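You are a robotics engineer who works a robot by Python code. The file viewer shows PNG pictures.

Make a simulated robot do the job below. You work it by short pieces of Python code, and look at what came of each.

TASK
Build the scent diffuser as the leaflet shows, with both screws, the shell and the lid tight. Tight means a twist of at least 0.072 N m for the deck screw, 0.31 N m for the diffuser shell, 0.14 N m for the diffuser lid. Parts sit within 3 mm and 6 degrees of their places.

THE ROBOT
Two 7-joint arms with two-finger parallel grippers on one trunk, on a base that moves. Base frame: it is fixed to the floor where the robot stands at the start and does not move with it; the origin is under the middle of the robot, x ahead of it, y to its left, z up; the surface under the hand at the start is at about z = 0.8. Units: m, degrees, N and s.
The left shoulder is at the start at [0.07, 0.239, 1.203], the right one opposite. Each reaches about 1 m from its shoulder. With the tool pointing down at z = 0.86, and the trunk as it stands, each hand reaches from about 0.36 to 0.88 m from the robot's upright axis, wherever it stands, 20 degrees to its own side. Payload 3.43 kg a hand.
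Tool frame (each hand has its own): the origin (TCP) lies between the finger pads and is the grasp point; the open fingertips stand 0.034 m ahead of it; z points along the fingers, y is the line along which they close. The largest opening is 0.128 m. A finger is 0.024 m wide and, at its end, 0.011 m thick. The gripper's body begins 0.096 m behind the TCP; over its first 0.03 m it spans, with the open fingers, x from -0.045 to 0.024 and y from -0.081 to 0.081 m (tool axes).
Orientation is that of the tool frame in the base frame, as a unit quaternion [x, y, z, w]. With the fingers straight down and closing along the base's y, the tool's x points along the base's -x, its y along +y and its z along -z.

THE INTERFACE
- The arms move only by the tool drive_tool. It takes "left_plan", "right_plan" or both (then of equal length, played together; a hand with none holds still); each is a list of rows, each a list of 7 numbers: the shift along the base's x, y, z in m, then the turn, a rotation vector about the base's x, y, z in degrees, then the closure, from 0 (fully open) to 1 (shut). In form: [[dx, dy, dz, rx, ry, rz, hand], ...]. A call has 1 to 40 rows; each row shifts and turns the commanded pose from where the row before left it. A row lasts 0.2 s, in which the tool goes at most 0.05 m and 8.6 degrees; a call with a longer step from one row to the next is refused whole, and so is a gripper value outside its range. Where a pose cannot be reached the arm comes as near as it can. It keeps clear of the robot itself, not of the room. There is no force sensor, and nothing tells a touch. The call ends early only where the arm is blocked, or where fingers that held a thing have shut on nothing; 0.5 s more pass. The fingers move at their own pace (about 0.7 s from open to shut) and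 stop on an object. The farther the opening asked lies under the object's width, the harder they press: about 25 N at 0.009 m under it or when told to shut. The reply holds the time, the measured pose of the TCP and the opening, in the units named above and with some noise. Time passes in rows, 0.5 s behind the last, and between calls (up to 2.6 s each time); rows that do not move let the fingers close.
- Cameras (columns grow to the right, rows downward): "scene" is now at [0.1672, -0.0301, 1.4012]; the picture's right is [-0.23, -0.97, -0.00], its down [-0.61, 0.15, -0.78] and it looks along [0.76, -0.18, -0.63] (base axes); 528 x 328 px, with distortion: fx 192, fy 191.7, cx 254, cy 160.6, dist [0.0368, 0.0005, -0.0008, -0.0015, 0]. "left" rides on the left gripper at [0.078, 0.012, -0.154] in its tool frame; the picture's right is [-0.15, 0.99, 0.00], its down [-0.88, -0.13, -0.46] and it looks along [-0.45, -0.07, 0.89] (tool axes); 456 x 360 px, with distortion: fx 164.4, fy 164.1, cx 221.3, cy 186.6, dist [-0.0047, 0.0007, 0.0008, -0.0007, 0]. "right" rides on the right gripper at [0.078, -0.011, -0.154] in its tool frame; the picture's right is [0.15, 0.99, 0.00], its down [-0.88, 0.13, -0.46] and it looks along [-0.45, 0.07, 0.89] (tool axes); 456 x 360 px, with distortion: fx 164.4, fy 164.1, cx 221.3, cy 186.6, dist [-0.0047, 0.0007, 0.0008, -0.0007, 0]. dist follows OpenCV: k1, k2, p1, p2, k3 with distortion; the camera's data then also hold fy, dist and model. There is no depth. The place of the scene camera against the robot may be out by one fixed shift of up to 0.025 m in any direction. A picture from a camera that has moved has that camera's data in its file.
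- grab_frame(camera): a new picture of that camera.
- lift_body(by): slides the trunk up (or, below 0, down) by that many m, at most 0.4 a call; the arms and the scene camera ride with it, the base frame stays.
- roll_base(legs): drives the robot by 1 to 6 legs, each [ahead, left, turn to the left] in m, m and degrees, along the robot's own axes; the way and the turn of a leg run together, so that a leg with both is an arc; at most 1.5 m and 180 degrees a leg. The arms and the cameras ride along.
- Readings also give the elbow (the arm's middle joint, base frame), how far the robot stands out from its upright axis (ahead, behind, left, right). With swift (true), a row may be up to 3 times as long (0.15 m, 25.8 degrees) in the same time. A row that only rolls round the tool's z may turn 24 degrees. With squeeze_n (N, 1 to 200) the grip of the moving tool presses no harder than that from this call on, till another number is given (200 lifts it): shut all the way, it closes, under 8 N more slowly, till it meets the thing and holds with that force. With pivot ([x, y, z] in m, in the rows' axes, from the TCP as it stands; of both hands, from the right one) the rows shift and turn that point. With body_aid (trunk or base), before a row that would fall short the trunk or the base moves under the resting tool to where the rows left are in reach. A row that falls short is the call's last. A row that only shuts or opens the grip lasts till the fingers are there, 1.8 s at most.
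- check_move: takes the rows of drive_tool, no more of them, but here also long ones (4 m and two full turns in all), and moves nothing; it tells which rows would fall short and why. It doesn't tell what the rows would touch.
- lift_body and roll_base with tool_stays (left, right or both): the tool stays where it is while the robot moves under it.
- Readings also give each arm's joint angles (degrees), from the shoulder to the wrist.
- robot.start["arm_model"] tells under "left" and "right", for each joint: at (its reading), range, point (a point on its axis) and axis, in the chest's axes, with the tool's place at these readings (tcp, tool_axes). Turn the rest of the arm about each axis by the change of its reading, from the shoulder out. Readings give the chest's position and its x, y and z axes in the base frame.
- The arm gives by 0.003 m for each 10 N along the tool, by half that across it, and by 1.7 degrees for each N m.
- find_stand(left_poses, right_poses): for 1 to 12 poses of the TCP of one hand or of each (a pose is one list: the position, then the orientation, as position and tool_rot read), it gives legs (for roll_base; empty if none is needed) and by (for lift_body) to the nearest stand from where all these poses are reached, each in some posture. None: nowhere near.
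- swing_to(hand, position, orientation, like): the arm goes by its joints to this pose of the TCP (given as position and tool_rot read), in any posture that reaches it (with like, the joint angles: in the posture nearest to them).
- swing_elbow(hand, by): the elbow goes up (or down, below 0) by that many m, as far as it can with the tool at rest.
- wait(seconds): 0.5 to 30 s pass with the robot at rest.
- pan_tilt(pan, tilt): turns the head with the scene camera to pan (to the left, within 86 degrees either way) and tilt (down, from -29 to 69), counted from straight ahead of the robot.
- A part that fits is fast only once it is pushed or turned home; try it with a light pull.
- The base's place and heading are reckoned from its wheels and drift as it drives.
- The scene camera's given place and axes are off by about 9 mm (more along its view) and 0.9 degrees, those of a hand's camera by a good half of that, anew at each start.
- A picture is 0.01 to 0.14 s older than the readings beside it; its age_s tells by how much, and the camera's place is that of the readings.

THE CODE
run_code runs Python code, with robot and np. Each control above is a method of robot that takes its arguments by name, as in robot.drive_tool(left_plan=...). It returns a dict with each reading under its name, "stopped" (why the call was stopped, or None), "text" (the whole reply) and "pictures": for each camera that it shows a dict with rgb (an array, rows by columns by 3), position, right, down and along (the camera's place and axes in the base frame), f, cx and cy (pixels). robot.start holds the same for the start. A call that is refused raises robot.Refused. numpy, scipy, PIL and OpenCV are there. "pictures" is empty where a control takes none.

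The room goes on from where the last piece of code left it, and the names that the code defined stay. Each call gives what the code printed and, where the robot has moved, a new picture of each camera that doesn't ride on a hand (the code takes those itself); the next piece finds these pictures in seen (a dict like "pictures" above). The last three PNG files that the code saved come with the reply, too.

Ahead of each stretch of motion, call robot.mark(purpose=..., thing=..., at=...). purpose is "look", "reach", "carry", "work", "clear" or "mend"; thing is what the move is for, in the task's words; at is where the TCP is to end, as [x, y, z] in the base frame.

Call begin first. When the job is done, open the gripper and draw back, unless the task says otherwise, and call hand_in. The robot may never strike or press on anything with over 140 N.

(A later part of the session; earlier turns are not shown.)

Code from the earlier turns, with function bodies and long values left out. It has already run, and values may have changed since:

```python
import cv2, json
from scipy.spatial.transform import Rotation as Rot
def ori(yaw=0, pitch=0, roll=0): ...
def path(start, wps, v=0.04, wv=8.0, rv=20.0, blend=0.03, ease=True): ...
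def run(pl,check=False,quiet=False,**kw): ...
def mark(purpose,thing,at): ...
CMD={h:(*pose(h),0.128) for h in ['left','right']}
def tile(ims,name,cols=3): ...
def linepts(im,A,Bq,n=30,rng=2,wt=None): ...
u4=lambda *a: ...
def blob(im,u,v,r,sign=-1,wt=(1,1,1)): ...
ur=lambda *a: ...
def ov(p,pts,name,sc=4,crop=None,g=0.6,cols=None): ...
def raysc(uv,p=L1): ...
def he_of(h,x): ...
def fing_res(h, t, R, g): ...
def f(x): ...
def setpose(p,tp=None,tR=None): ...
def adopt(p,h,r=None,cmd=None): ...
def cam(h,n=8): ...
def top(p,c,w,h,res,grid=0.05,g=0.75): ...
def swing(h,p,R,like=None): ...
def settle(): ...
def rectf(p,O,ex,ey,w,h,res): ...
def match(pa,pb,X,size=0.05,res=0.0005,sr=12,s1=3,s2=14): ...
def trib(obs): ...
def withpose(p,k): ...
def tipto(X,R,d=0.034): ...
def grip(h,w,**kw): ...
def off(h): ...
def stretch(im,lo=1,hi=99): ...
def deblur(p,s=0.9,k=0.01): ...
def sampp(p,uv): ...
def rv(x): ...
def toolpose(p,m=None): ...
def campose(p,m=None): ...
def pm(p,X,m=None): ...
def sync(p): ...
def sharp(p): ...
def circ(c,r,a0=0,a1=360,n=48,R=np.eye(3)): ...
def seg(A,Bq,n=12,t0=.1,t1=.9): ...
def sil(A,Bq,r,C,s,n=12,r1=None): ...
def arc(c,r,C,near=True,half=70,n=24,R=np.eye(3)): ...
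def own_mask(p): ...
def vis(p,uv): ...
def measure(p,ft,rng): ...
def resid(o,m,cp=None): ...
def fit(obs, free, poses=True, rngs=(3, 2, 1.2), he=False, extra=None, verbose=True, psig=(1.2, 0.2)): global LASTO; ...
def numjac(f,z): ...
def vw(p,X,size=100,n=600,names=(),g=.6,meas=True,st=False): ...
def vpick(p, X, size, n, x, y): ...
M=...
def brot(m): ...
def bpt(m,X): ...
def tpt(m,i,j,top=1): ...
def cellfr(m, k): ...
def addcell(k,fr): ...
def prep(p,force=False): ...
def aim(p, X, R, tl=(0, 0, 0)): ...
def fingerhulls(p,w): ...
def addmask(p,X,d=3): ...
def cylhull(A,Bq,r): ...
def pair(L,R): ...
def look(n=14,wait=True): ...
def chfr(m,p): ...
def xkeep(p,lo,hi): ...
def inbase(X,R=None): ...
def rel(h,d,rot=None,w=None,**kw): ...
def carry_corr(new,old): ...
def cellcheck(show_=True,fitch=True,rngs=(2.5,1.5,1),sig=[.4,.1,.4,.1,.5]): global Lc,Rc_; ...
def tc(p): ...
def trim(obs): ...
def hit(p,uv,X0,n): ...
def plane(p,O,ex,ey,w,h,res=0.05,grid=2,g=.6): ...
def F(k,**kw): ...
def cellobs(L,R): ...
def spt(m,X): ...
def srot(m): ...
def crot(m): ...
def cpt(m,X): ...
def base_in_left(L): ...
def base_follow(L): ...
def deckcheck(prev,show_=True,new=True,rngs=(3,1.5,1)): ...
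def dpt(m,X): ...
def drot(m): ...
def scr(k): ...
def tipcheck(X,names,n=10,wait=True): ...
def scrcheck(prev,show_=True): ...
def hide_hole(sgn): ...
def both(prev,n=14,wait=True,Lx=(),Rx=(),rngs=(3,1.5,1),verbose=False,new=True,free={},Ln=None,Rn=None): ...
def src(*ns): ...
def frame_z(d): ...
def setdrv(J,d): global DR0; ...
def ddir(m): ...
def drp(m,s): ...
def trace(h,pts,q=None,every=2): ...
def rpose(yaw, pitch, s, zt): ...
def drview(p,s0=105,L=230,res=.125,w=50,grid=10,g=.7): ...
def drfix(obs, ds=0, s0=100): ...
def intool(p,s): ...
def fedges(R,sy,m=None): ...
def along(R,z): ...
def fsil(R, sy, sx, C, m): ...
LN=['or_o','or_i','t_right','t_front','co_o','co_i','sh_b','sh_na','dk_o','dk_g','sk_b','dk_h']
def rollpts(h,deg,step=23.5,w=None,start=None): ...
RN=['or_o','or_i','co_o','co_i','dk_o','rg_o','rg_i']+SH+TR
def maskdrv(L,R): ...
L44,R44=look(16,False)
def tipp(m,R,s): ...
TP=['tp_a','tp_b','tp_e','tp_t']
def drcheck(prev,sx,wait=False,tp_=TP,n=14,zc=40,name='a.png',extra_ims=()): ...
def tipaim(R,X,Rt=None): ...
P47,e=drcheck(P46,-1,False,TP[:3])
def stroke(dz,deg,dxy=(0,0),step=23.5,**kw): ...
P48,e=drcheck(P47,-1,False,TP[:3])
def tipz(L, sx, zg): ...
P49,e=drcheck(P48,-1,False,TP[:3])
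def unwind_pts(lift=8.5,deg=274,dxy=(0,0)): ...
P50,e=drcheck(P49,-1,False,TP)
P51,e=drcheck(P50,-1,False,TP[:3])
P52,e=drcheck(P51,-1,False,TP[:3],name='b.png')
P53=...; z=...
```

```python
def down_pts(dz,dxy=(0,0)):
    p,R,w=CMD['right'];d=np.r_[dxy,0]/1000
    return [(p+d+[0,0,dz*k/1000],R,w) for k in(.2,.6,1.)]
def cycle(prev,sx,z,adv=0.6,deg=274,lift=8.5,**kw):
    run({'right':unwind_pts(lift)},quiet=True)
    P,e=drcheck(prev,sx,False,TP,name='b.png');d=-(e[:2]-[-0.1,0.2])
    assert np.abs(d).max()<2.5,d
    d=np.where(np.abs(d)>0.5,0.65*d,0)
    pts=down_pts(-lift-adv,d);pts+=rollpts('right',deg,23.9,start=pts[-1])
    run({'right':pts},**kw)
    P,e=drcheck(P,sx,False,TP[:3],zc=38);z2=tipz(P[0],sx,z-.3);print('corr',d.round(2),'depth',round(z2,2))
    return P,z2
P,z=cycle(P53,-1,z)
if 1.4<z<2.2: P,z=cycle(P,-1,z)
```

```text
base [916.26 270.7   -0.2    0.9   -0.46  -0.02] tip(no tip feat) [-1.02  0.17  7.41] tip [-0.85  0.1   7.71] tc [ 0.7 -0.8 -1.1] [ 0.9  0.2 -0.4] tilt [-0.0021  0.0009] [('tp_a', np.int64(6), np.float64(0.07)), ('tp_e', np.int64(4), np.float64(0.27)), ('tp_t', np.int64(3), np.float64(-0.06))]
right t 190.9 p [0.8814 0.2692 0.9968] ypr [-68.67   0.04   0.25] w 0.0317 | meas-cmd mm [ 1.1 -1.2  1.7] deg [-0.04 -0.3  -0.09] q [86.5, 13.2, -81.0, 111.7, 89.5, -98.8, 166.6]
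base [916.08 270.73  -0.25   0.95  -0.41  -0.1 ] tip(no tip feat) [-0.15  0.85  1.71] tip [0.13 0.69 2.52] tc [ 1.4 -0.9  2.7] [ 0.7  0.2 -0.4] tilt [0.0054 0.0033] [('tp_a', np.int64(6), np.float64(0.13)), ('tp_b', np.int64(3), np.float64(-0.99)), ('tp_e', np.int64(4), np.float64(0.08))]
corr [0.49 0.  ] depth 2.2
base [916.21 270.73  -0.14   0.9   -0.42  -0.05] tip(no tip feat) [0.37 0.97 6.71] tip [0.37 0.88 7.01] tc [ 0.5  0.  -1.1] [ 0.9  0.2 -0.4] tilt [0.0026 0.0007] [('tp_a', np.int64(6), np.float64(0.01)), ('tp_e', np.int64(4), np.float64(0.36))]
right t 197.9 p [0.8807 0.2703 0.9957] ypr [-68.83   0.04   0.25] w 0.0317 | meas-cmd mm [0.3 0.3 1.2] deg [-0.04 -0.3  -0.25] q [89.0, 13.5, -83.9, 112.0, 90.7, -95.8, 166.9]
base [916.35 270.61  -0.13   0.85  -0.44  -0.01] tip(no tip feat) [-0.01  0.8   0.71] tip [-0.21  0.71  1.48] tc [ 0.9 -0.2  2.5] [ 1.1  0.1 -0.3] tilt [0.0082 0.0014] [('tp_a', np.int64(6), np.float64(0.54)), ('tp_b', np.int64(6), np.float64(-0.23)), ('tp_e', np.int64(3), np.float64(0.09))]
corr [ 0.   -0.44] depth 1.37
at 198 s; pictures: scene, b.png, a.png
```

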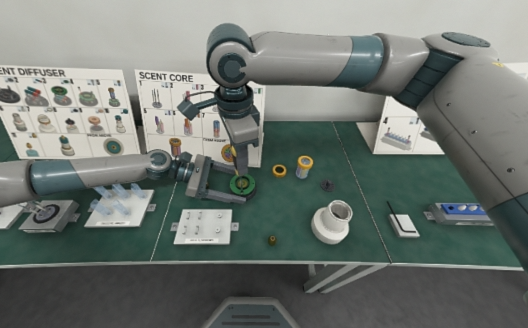

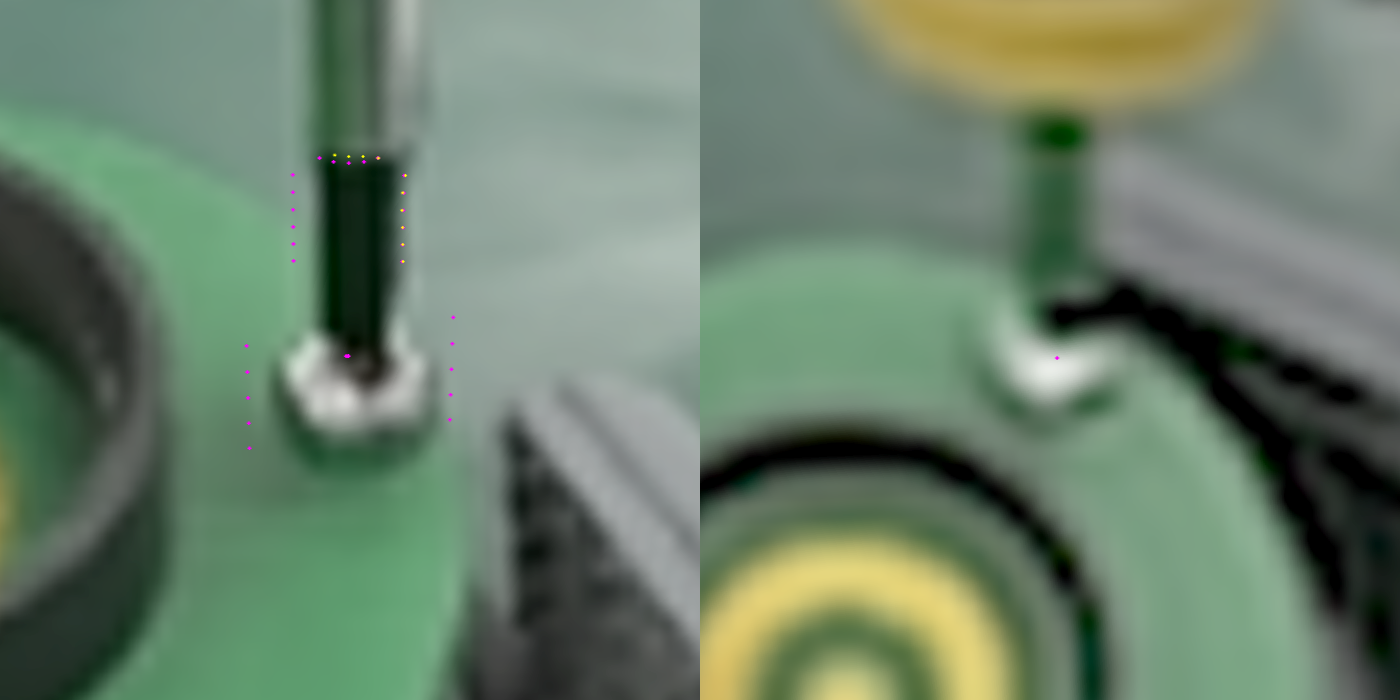

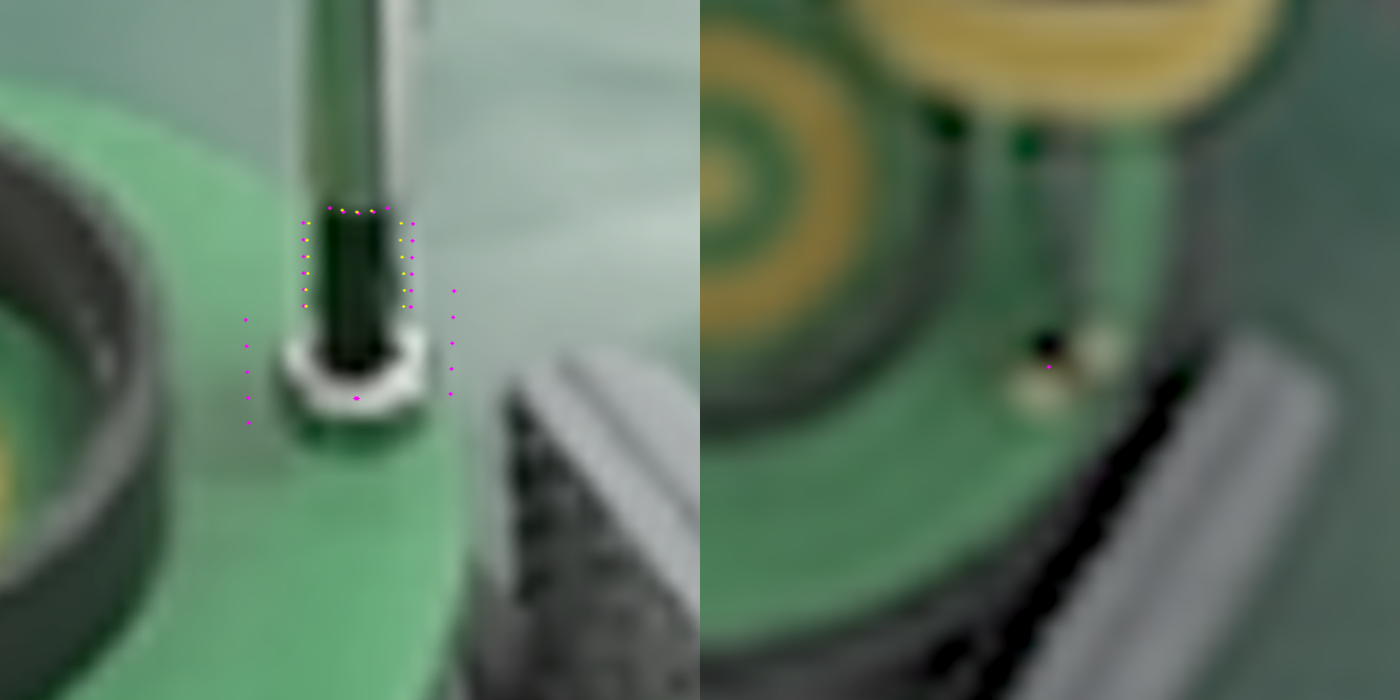

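```python
P54=P
P55,z=cycle(P54,-1,z)
def capview(R,n=500):
    tp,tR=toolpose(R);return cv2.resize(plane(R,tp+tR[:,2]*(162.8-197),tR[:,1],-tR[:,0],54,54,res=.1,grid=5),(n,n))
tile([capview(p) for p in(R44,P49[1],P55[1])],'b.png',3)
```

```text
base [916.37 270.72  -0.15   0.91  -0.42  -0.03] tip(no tip feat) [0.99 0.68 6.32] tip [1.09 0.62 6.54] tc [ 2.1 -0.5 -1. ] [ 1.   0.1 -0.4] tilt [-0.0014  0.0054] [('tp_a', np.int64(6), np.float64(0.04)), ('tp_e', np.int64(5), np.float64(0.66)), ('tp_t', np.int64(1), np.float64(0.08))]
right t 205.0 p [0.8807 0.2704 0.9944] ypr [-68.67   0.11   0.34] w 0.0317 | meas-cmd mm [1.1 0.4 0.5] deg [-0.07 -0.42 -0.09] q [87.8, 13.5, -83.6, 112.2, 89.6, -96.2, 166.7]
base [916.44 270.55  -0.18   0.81  -0.41  -0.01] tip(no tip feat) [-0.24  1.12  0.  ] tip [-0.6   1.05  1.09] tc [ 1.  -0.1  2.6] [ 1.2 -0.  -0.4] tilt [0.0105 0.0022] [('tp_a', np.int64(4), np.float64(0.96)), ('tp_b', np.int64(6), np.float64(-0.15)), ('tp_e', np.int64(4), np.float64(0.1))]
corr [-0.78  0.  ] depth 0.86
at 205 s; pictures: scene, a.png, b.png
```

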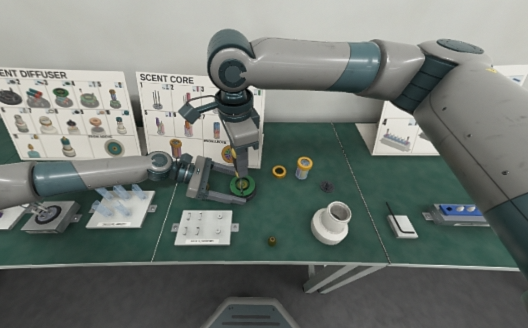

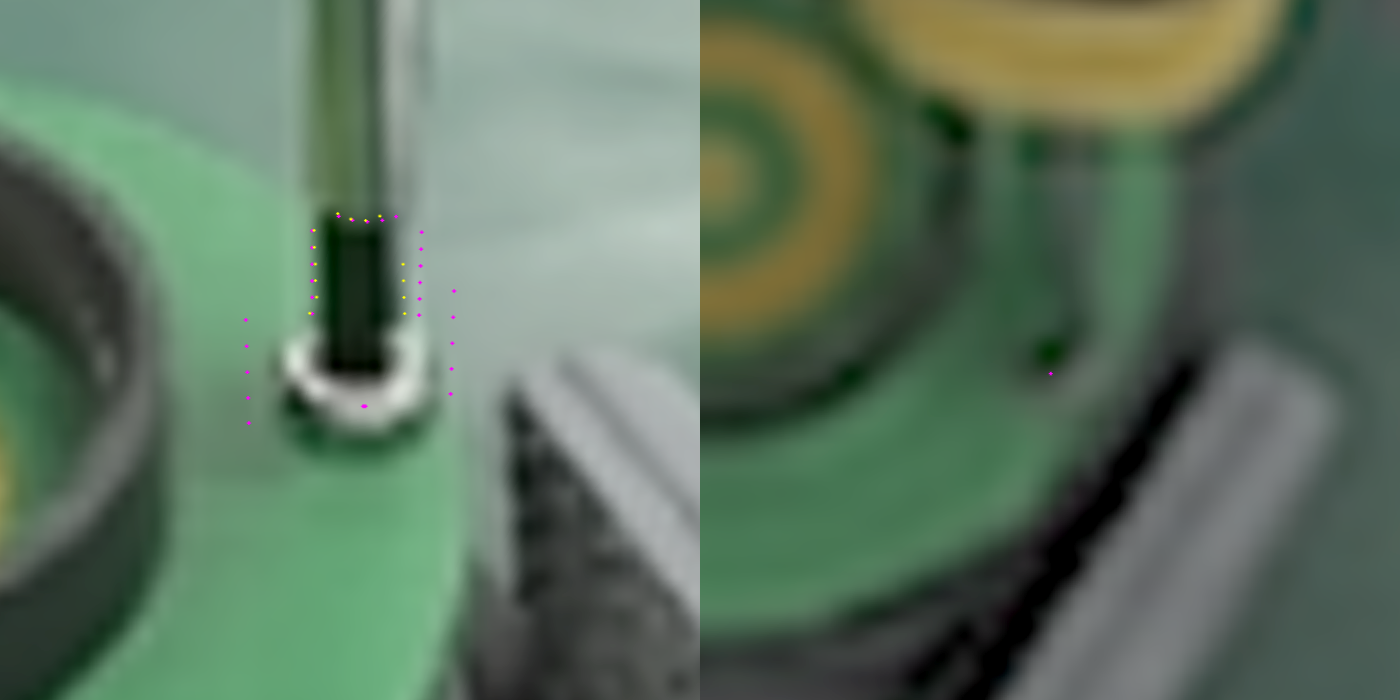

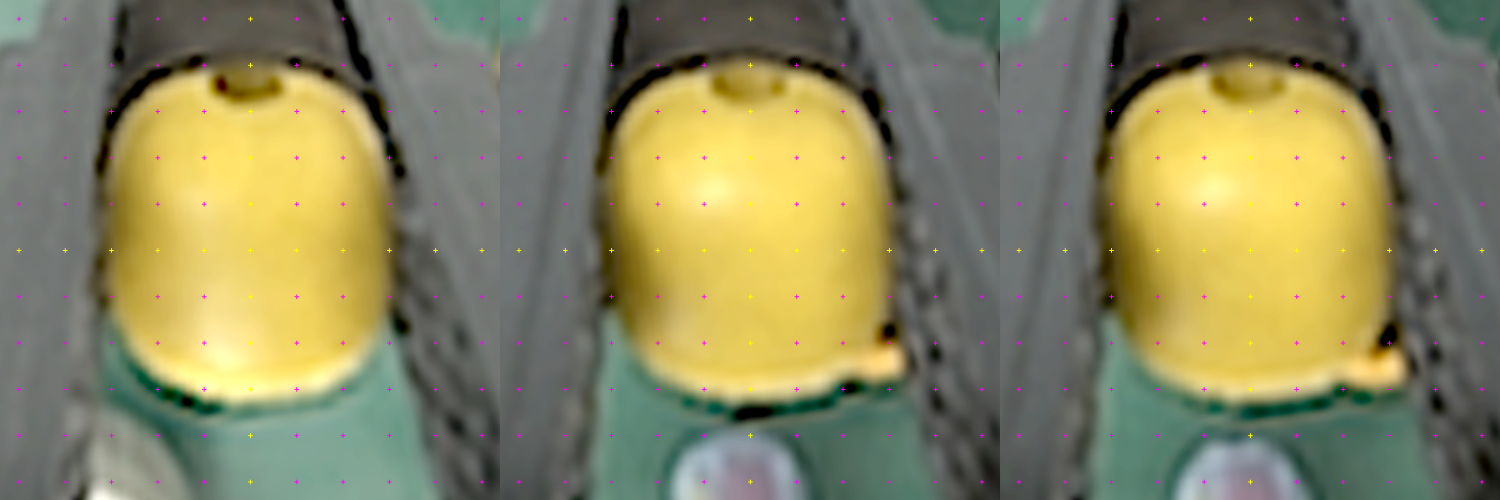

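```python
def twist(R):
    tp,tR=toolpose(R);ys=np.arange(-11,11,.1);pr=0
    for x in(17.2,17.8,18.4):
        X=tp+np.c_[x-(ys**2)/60,ys,0*ys+162.8-197]@tR.T;pr=pr+sampp(R,pm(R,X))[:,:2].sum(1)
    k=np.r_[np.ones(15)*2.5,-np.ones(75),np.ones(15)*2.5];c=np.convolve(pr,k,'valid');return np.degrees(ys[52+np.argmax(c)]/15)
def yawdef(p): return Rot.from_matrix(toolpose(p)[1]@p['cmd'][1].T).as_rotvec(degrees=True)[2],Rot.from_matrix(p['tR']@p['cmd'][1].T).as_rotvec(degrees=True)[2]
def status(P,sx,z):
    z=tipz(P[0],sx,z);print('depth %.2f twist %.1f'%(z,twist(P[1])),'yawdef',np.round(yawdef(P[1]),2),np.round(yawdef(P[0]),2),'w',P[1]['w'],'tcz',tc(P[1])[2]);return z
for Pq in(P47,P48,P49,P53,P54,P55): status(Pq,-1,2.5)
run({'right':unwind_pts()},quiet=True,squeeze_n=14)
P,e=drcheck(P55,-1,False,TP,name='b.png',zc=38);d=-(e[:2]-[0.1,0.3]);assert np.abs(d).max()<2.5
d=np.where(np.abs(d)>0.5,0.65*d,0)
pts=down_pts(-9.1,d);pts+=rollpts('right',94,23.9,start=pts[-1]);run({'right':pts})
P56,e=drcheck(P,-1,False,TP[2:3],zc=38);z=status(P56,-1,z)
tile([capview(p) for p in(P55[1],P56[1])],'b.png',2)
```

```text
depth 3.88 twist -1.1 yawdef [-0.25 -0.24] [-0.26 -0.28] w 0.0317 tcz 1.0
depth 3.56 twist -0.4 yawdef [0.74 0.17] [-0.14 -0.28] w 0.0317 tcz 2.0
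depth 3.23 twist -1.5 yawdef [0.63 0.32] [-0.17 -0.28] w 0.0317 tcz 2.4
depth 2.26 twist -1.5 yawdef [0.45 0.16] [-0.18 -0.32] w 0.0317 tcz 2.4
depth 1.33 twist -1.5 yawdef [-0.   -0.25] [-0.16 -0.39] w 0.0317 tcz 2.5
depth 0.86 twist -1.5 yawdef [ 0.44 -0.09] [-0.2  -0.19] w 0.0317 tcz 2.6
base [916.17 270.72  -0.19   0.88  -0.48  -0.  ] tip(no tip feat) [-0.09 -0.89  5.75] tip [-0.16 -1.02  6.35] tc [ 1.  -1.3 -0.6] [ 0.9  0.2 -0.4] tilt [0.0012 0.0003] [('tp_a', np.int64(6), np.float64(-0.1)), ('tp_e', np.int64(4), np.float64(0.41)), ('tp_t', np.int64(3), np.float64(0.31))]
right t 210.3 p [0.8798 0.2704 0.9952] ypr [112.47   0.2   -0.3 ] w 0.0315 | meas-cmd mm [ 0.3 -0.4  1.9] deg [ 0.21 -0.26  1.06] q [86.1, 13.3, -81.9, 112.2, 88.7, -97.8, -14.2]
base [916.31 270.46  -0.02   0.39  -0.38  -0.05] tip(no tip feat) [-0.42 -0.35 -0.04] tip [-0.47 -0.41  0.28] tc [ 0.7 -0.9  2.6] [ 1.2 -0.1 -0.2] tilt [0.0035 0.007 ] [('tp_e', np.int64(3), np.float64(0.07))]
depth 0.99 twist -1.5 yawdef [1.59 1.06] [-0.62 -0.76] w 0.0315 tcz 2.6
at 210 s; pictures: scene, a.png, b.png
```

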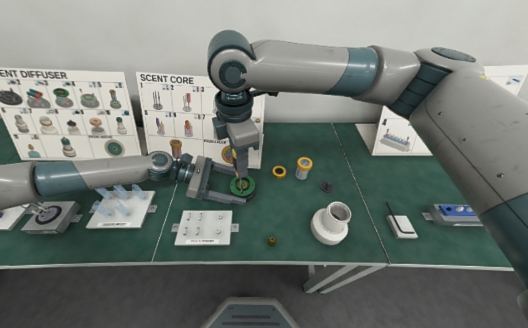

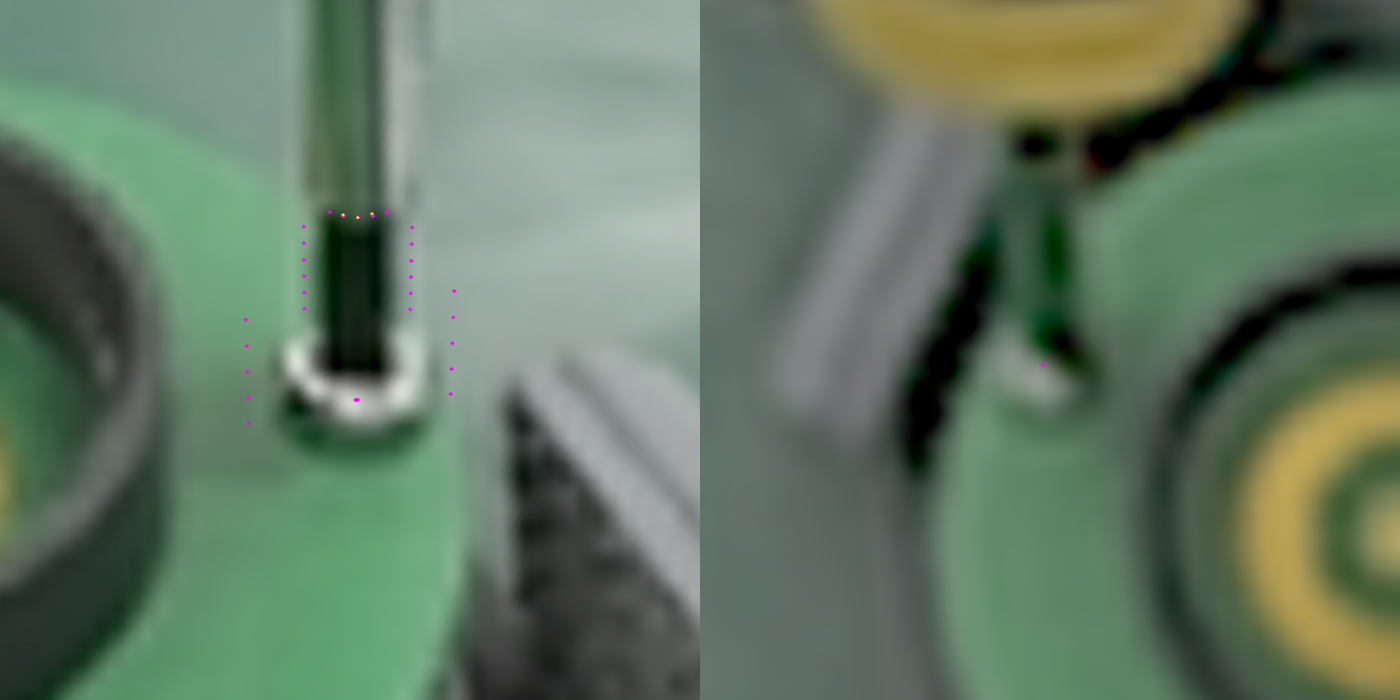

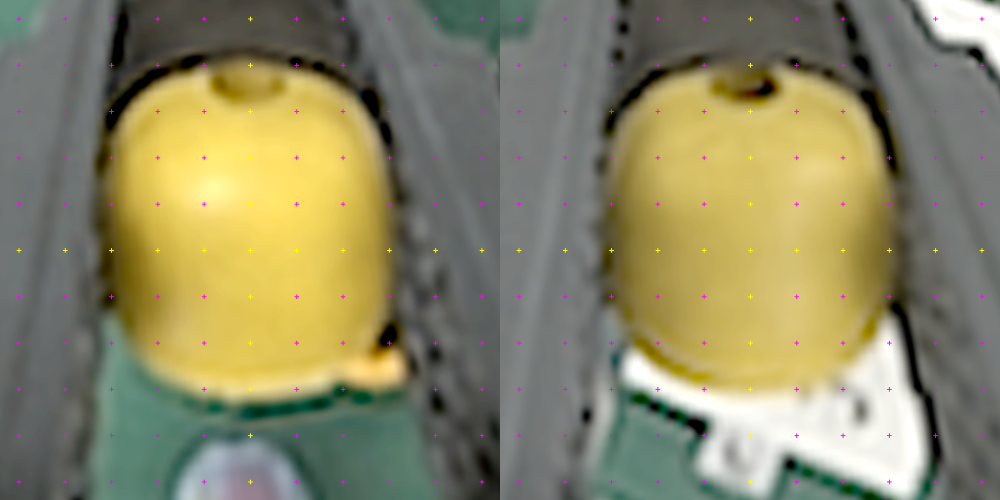

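```python
M['tip'][2]=162.2
p,R,w=CMD['right']
Rt=ori(180);X=bpt(M,[34.22,0.2,33.44+10.5])
tgt=(X-Rt@M['tip'][:3]-np.array([1.0,-0.5,-0.5]))/1000
print(p,tgt)
mark('reach','deck screw',tgt)
pts=[(p+[0,0,0.004],R@rv([0,0,-2]),w)]
pts+=path(pts[-1],[(p+[0,0,0.021],ori(121)),(tgt+[0,0,0.007],ori(172)),(tgt,Rt)],v=0.02,blend=0.004)
run({'right':pts})
P57,e=drcheck(P56,1,False,TP[2:]);print(yawdef(P57[0]),yawdef(P57[1]))
tile([vw(P57[0],bpt(M,[0,0,36]),110,1100,[bpt(M,circ([-34.22,0,33.44+z],4.5,n=24)[0]) for z in(0,)],g=.8)],'b.png',1)
```

```text
[0.8796 0.2709 0.9933] [0.9482 0.2714 1.006 ]
right t 212.9 p [0.9486 0.2689 1.005 ] ypr [179.93   0.07   0.15] w 0.0314 | meas-cmd mm [ 0.4 -2.5 -1. ] deg [-0.15  0.07 -0.07] q [87.7, 12.7, -81.9, 99.7, 88.9, -97.9, -93.5]
base [916.18 270.43  -0.02   0.81  -0.43  -0.04] tip(no tip feat) [-1.25 -0.74 10.06] tip [-1.2  -0.7  10.05] tc [ 0.2 -1.1 -0.9] [ 0.9 -0.1 -0.3] tilt [-0.0031 -0.0004] [('tp_e', np.int64(5), np.float64(0.02)), ('tp_t', np.int64(3), np.float64(0.0))]
(np.float64(-0.1980706847313863), np.float64(-0.4921227273292484)) (np.float64(-0.19146035886664764), np.float64(-0.06615956837191297))
at 213 s; pictures: scene, a.png, b.png
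```

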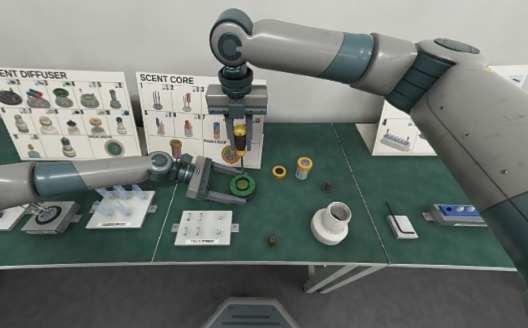

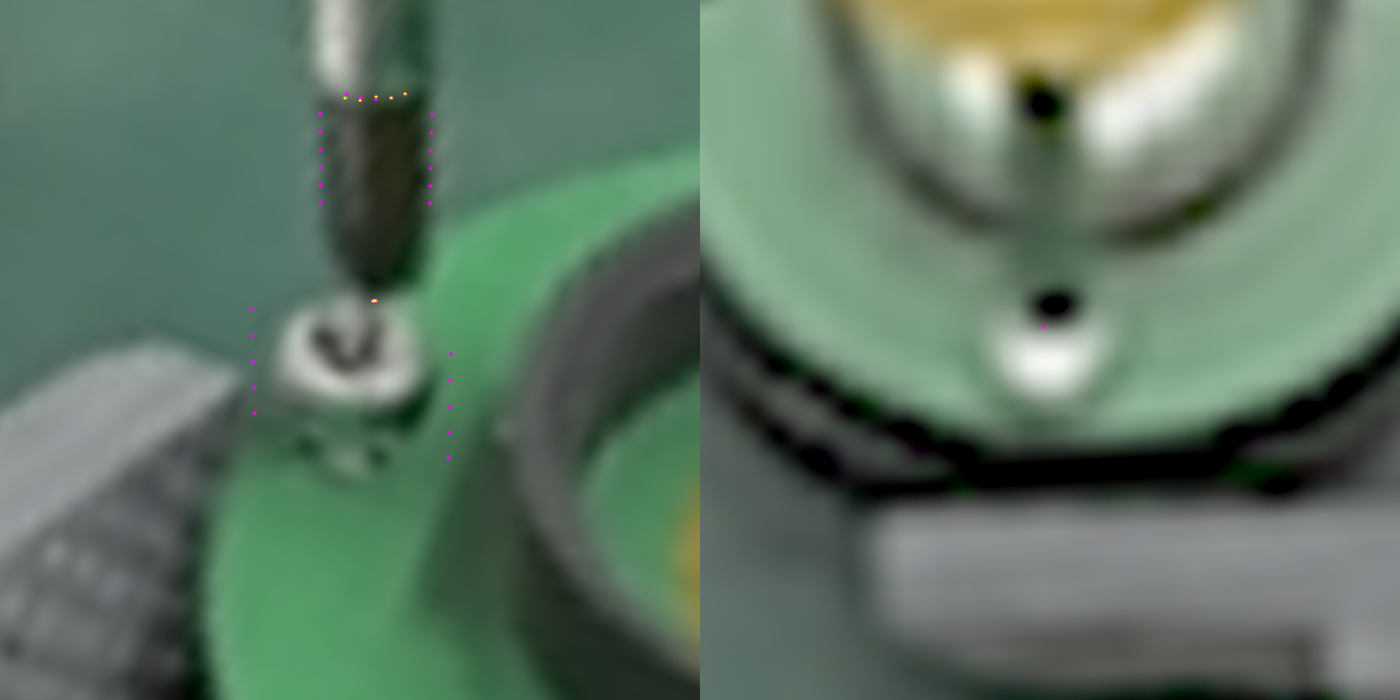

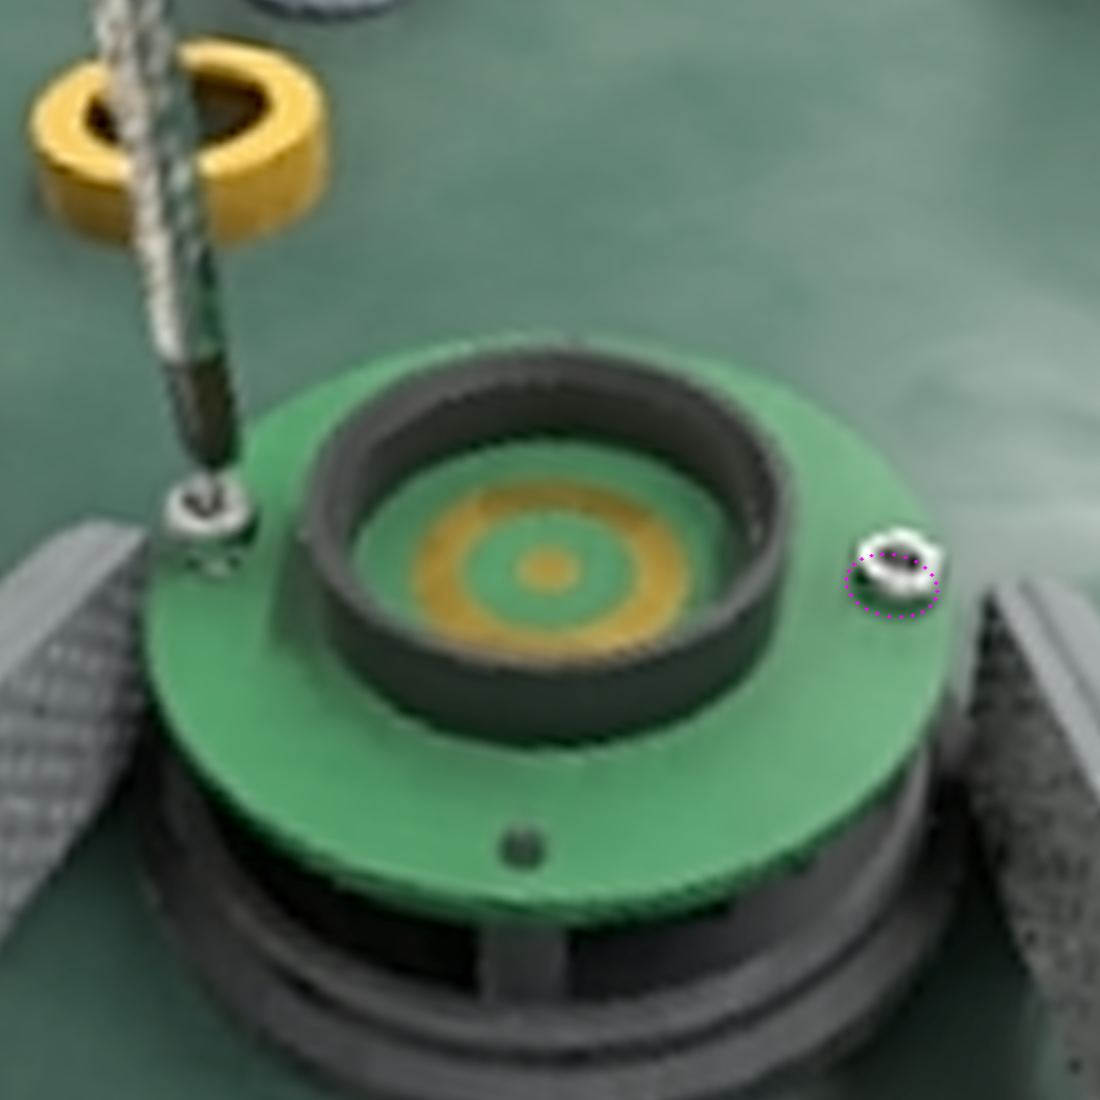

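```python
rel('right',[0.8,0.4,-2.5],v=0.002)
P58,e=drcheck(P57,1,False,TP[2:3],name='b.png')
if np.abs(e[:2]-[-.2,.2]).max()<0.9:
    mark('work','deck screw',CMD['right'][0]-[0,0,0.006])
    rel('right',[0,0,3.6-e[2]-2.8],v=0.004)
    P59,e=drcheck(P58,1,False,TP[2:3]);z=status(P59,1,4)
```

```text
right t 213.8 p [0.9497 0.271  1.0027] ypr [179.93  -0.04   0.11] w 0.0314 | meas-cmd mm [ 0.6 -0.8 -0.8] deg [-0.11 -0.04 -0.07] q [87.5, 12.6, -82.1, 99.6, 88.7, -97.7, -93.6]
base [916.26 270.49   0.04   0.82  -0.39  -0.04] tip(no tip feat) [-0.1  -1.    7.46] tip [-0.14 -0.97  7.29] tc [ 0.2 -1.5 -1.2] [ 1.  -0.1 -0.2] tilt [-0.0008 -0.0018] [('tp_e', np.int64(5), np.float64(-0.07))]
at 214 s; pictures: scene, b.png
```

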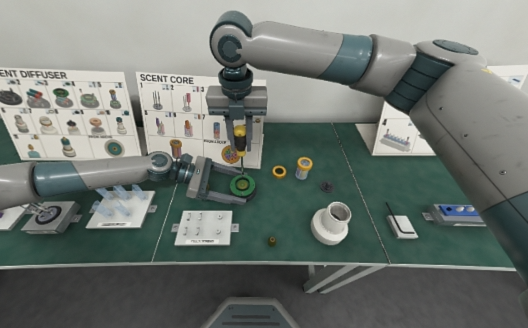

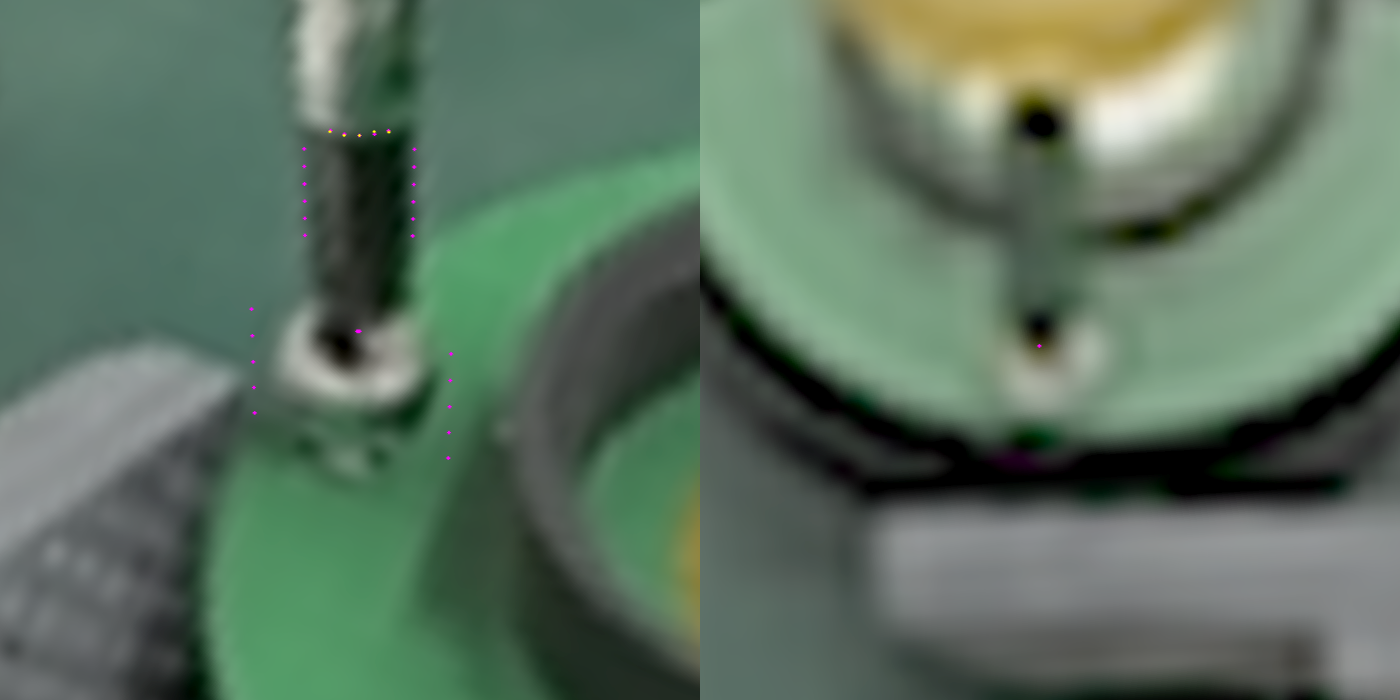

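```python
mark('work','deck screw',CMD['right'][0]-[0,0,0.006])
run({'right':down_pts(-6.5,(0.1,0.7))})
P59,e=drcheck(P58,1,False,TP[2:3],name='b.png');z=status(P59,1,4)
if z<4.7:
    stroke(0,258,step=23.9)
    P60,e=drcheck(P59,1,False,TP[2:3]);z=status(P60,1,3.5)
```

```text
right t 214.9 p [0.9492 0.2726 0.9975] ypr [179.93   0.03   0.62] w 0.0315 | meas-cmd mm [0.1 0.1 0.5] deg [-0.62  0.03 -0.07] q [87.3, 12.2, -82.5, 99.1, 88.3, -97.8, -93.6]
base [916.25 270.5   -0.08   0.85  -0.45  -0.01] tip(no tip feat) [-0.01 -0.58  3.13] tip [ 0.1  -0.55  3.41] tc [-0.  -0.4  1.3] [ 1.  -0.1 -0.3] tilt [ 0.0011 -0.0098] [('tp_e', np.int64(5), np.float64(0.01))]
depth 4.25 twist -1.9 yawdef [-0.   -0.07] [-0.16 -0.31] w 0.0315 tcz 1.3
right t 217.8 p [0.9497 0.2728 0.9991] ypr [-78.5    0.4    0.43] w 0.0314 | meas-cmd mm [0.5 0.3 2.1] deg [-0.3 -0.5 -0.5] q [87.2, 12.3, -82.1, 99.7, 87.8, -97.8, 165.2]
base [916.31 270.64  -0.08   0.85  -0.42   0.03] tip(no tip feat) [0.22 2.28 3.37] tip [0.32 2.26 4.5 ] tc [0.3 0.1 2.4] [ 1.   0.1 -0.3] tilt [ 0.012  -0.0008] [('tp_e', np.int64(4), np.float64(0.24))]
depth 3.54 twist -1.1 yawdef [-0.16 -0.5 ] [-0.16 -0.31] w 0.0314 tcz 2.4
at 218 s; pictures: scene, b.png, a.png
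```

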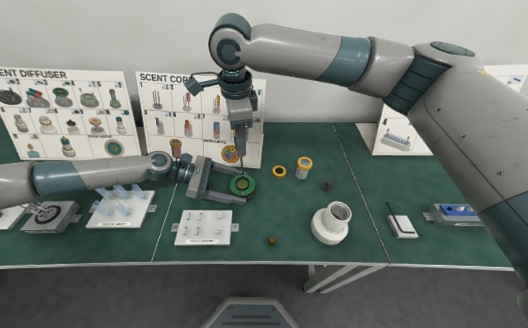

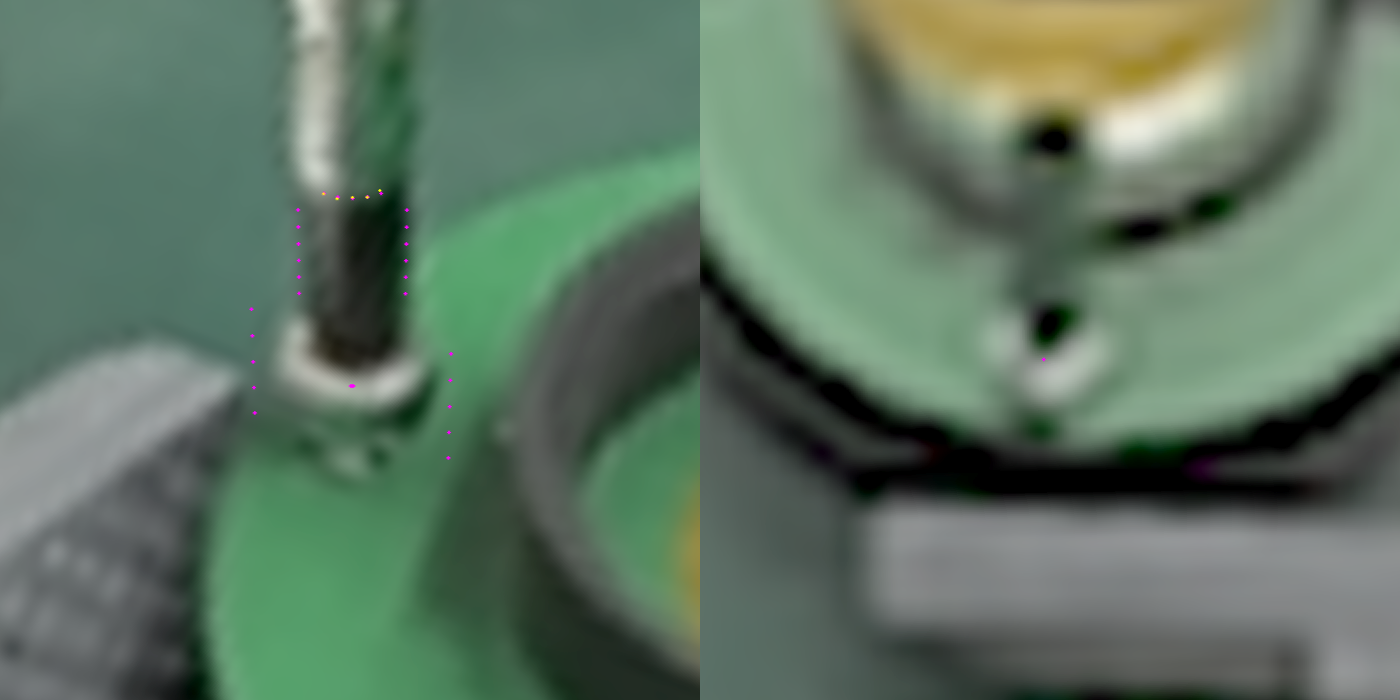

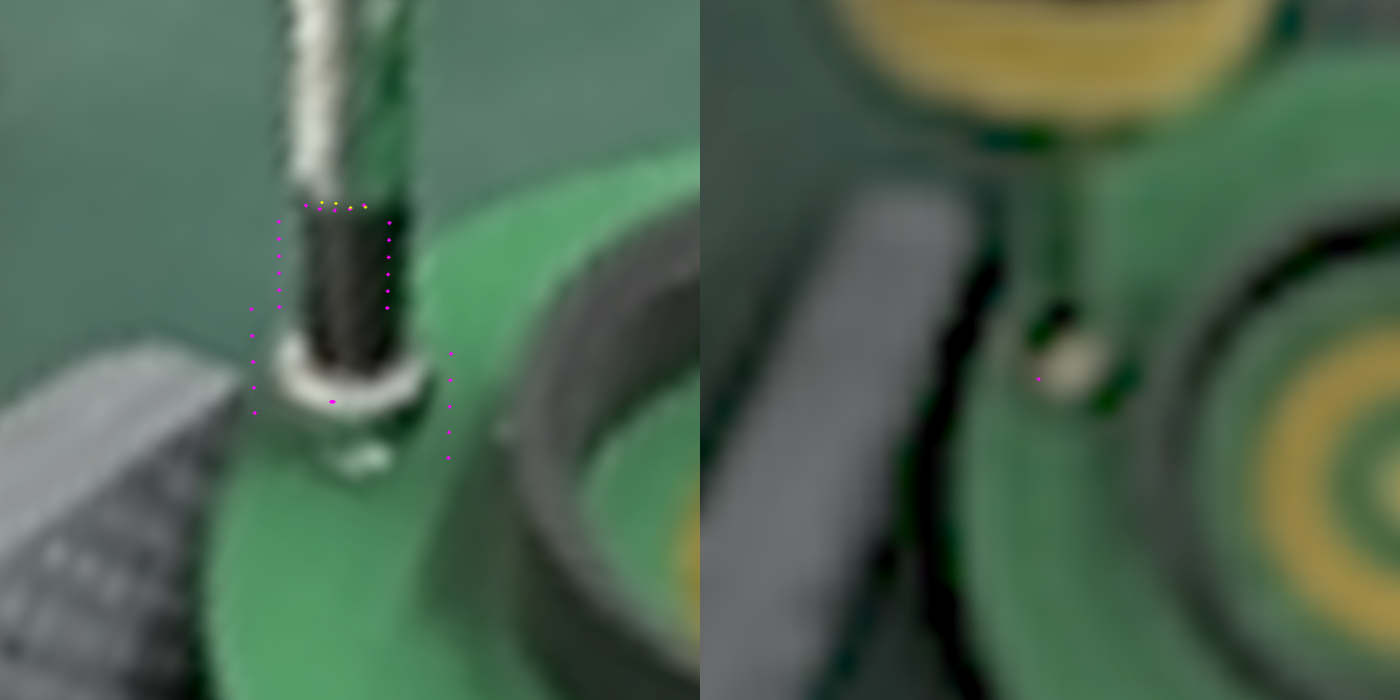

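```python
run({'right':unwind_pts()})
P61,e=drcheck(P60,1,False,[])
```

```text
right t 221.2 p [0.9499 0.2738 1.0053] ypr [-164.01    0.22    0.04] w 0.0314 | meas-cmd mm [ 0.7  1.3 -0.2] deg [-0.1   0.2  -0.01] q [88.1, 12.3, -82.5, 99.2, 89.2, -97.4, -109.7]
base [916.22 270.72  -0.07   0.85  -0.44  -0.01] tip(no tip feat) [-0.16  1.72  9.57] tip [-0.1   1.76  9.74] tc [ 0.2  0.7 -0.8] [ 0.9  0.2 -0.3] tilt [-0.0013 -0.0029] []
at 221 s; pictures: scene, a.png
```

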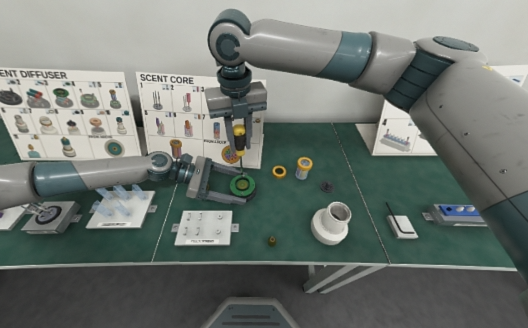

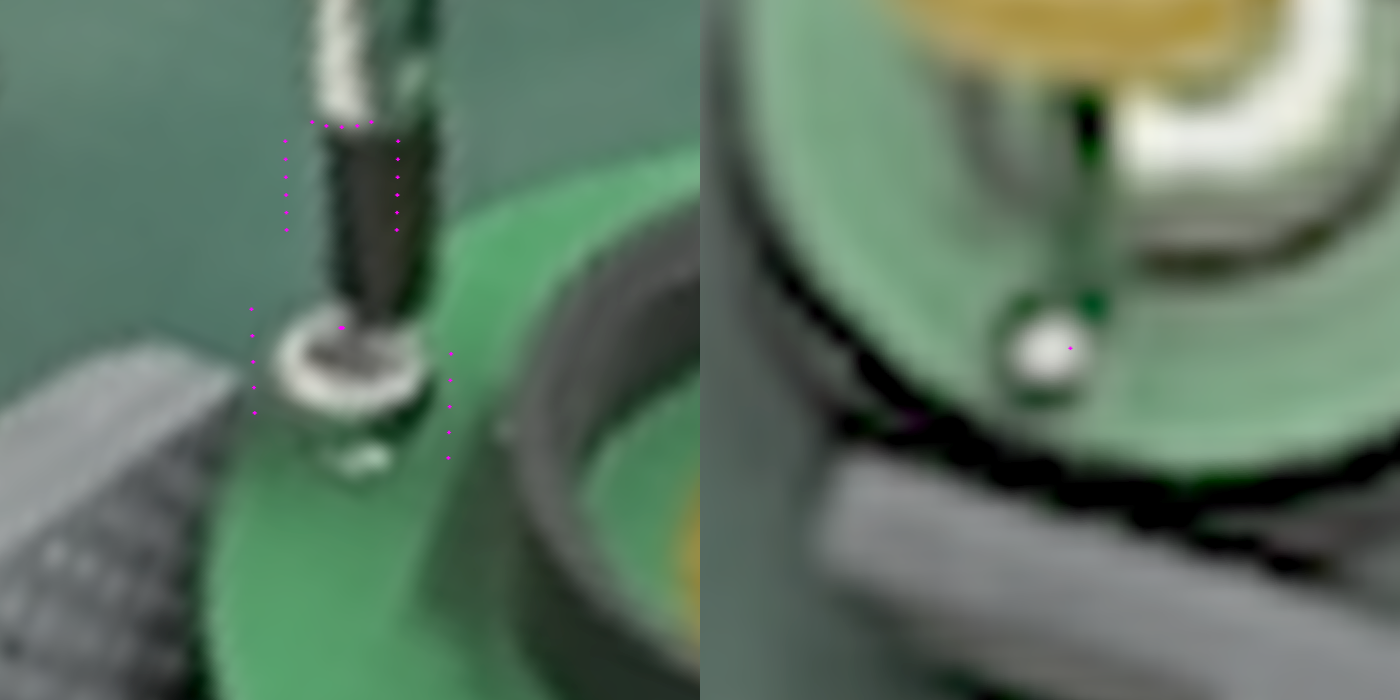

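```python
M['tip'][0]=-1.05
L,R=P61
fit([(L,LN+TP),(R,RN)],dict(tip=[1,.01,.01,.01,.01]),rngs=(1.5,1.2,1))
e=inbase(tipp(M,R,0))-[34.22,0,33.44];print(e)
X=bpt(M,[34.22,0,40]);tile([vw(L,X,40,700,TP,g=.8),vw(R,X,60,700,[tipp(M,R,0)],g=.8),capview(R,700)],'a.png',3)
```

```text
tip [ -1.14  -0.27 162.2    0.6   -0.3 ] +- [0.22 0.01 0.01 0.01 0.01]
P177 [ 0.28 -0.34  0.94  0.12 -0.09  0.14] +- [0.1  0.13 0.15 0.04 0.05 0.04]
P178 [-0.48 -0.52 -0.69 -0.1  -0.12 -0.24] +- [0.39 0.36 0.21 0.07 0.1  0.06]
P177 left or_o:20/0.09 or_i:22/0.11 t_right:9/0.12 t_front:5/0.05 co_o:30/0.14 co_i:20/0.12 sh_b:27/0.12 sh_na:12/0.16 dk_o:27/0.14 dk_g:18/0.29 sk_b:24/0.14 dk_h:1/0.10 tp_a:6/0.15 tp_b:6/0.13 tp_e:4/0.05 tp_t:3/0.17
P178 right or_o:24/0.16 or_i:24/0.09 co_o:30/0.06 co_i:20/0.14 dk_o:27/0.09 rg_o:10/0.72 rg_i:5/0.52 sh_b:12/0.12 sh_t:0/0.00 sh_na:0/0.00 sh_nb:0/0.00 sh_wa:0/0.00 sh_wb:12/0.22 t_back:0/0.00 t_left:10/0.26 t_front:15/0.07 t_right:0/0.00
[-2.4413  1.1915  9.6507]
at 221 s; pictures: none, as the robot has not moved
```

```python
rel('right',[1.9,-0.7,-2.0],v=0.002,squeeze_n=200)
P62,e=drcheck(P61,1,False,TP[:3],name='b.png')
if np.abs(e[:2]-[-.1,.1]).max()<1.1:
    d=-(e[:2]-[-.1,.1]);d=np.where(np.abs(d)>0.5,0.5*d,0)
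    pts=down_pts(-7.1,d);pts+=rollpts('right',274,23.9,start=pts[-1]);run({'right':pts})
    P63,e=drcheck(P62,1,False,TP[2:3]);z=status(P63,1,3)
```

```text
right t 222.1 p [0.951  0.2732 1.0031] ypr [-163.9     0.34    0.07] w 0.0313 | meas-cmd mm [-0.   1.4 -0.4] deg [-0.16  0.31  0.1 ] q [87.9, 12.6, -82.5, 99.1, 89.1, -97.3, -110.0]
base [916.34 270.72   0.03   0.84  -0.4   -0.02] tip(no tip feat) [-1.29 -0.69  8.1 ] tip [-1.37 -0.58  7.84] tc [-0.2 -0.2 -0.6] [ 1.1  0.1 -0.2] tilt [-0.0031 -0.0042] [('tp_a', np.int64(6), np.float64(-0.15)), ('tp_b', np.int64(6), np.float64(0.11)), ('tp_e', np.int64(5), np.float64(-0.15))]
at 222 s; pictures: scene, b.png
```

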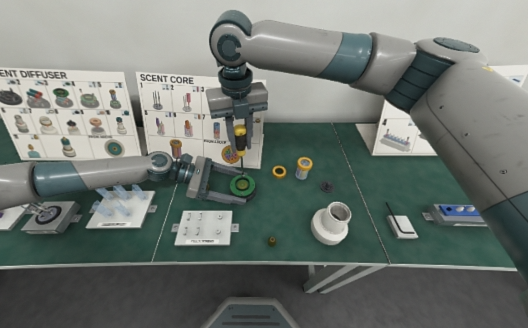

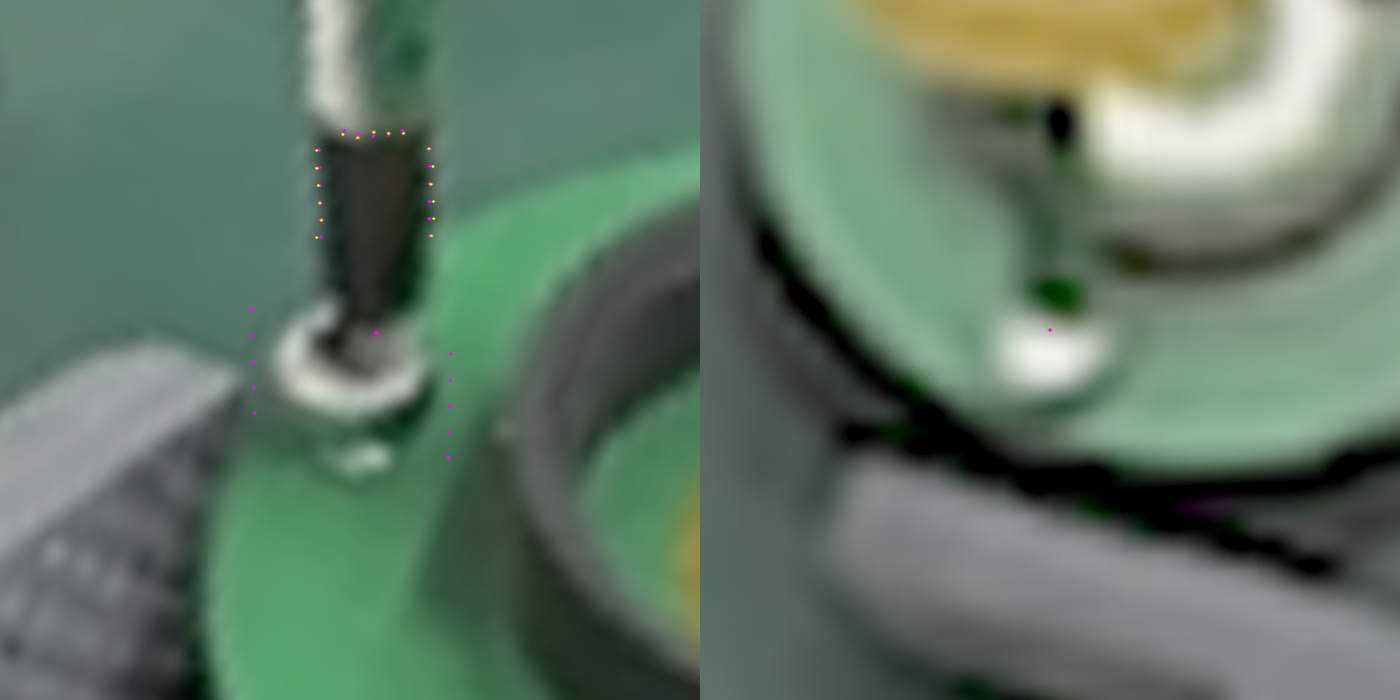

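```python
run({'right':down_pts(-7.1,(1.0,0.3))})
P63,e=drcheck(P62,1,False,TP[:3],name='b.png');z=status(P63,1,3.5)
if z<4.0:
    stroke(0,274,step=23.9)
    P64,e=drcheck(P63,1,False,[]);z=status(P64,1,3)
```

```text
right t 223.0 p [0.9522 0.2714 0.998 ] ypr [-163.9     0.43    0.2 ] w 0.0313 | meas-cmd mm [ 0.2 -0.8  1.6] deg [-0.31  0.36  0.1 ] q [87.6, 12.3, -82.8, 98.4, 88.8, -97.2, -110.5]
base [916.38 270.67   0.11   0.83  -0.37   0.01] tip(no tip feat) [ 0.03 -0.79  3.22] tip [-0.06 -0.7   3.  ] tc [ 0.5 -0.4  1.7] [ 1.1  0.1 -0.1] tilt [-0.0048 -0.0059] [('tp_a', np.int64(6), np.float64(-0.15)), ('tp_b', np.int64(6), np.float64(0.11)), ('tp_e', np.int64(5), np.float64(-0.1))]
depth 3.95 twist -1.1 yawdef [0.11 0.1 ] [-0.18 -0.28] w 0.0313 tcz 1.7
right t 226.1 p [0.9531 0.2721 0.9982] ypr [-78.25  -0.34  -0.33] w 0.0313 | meas-cmd mm [ 1.1 -0.   1.8] deg [ 0.26  0.39 -0.24] q [84.9, 12.2, -79.2, 98.8, 86.7, -100.1, 163.7]
base [916.44 270.79   0.05   0.87  -0.36   0.03] tip(no tip feat) [ 0.52 -0.3   2.86] tip [ 0.55 -0.29  2.89] tc [ 0.5 -0.7  1.5] [ 1.2  0.2 -0.2] tilt [-0.0079  0.0059] []
depth 3.64 twist -1.5 yawdef [ 0.12 -0.24] [-0.14 -0.28] w 0.0313 tcz 1.5
at 226 s; pictures: scene, b.png, a.png
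```

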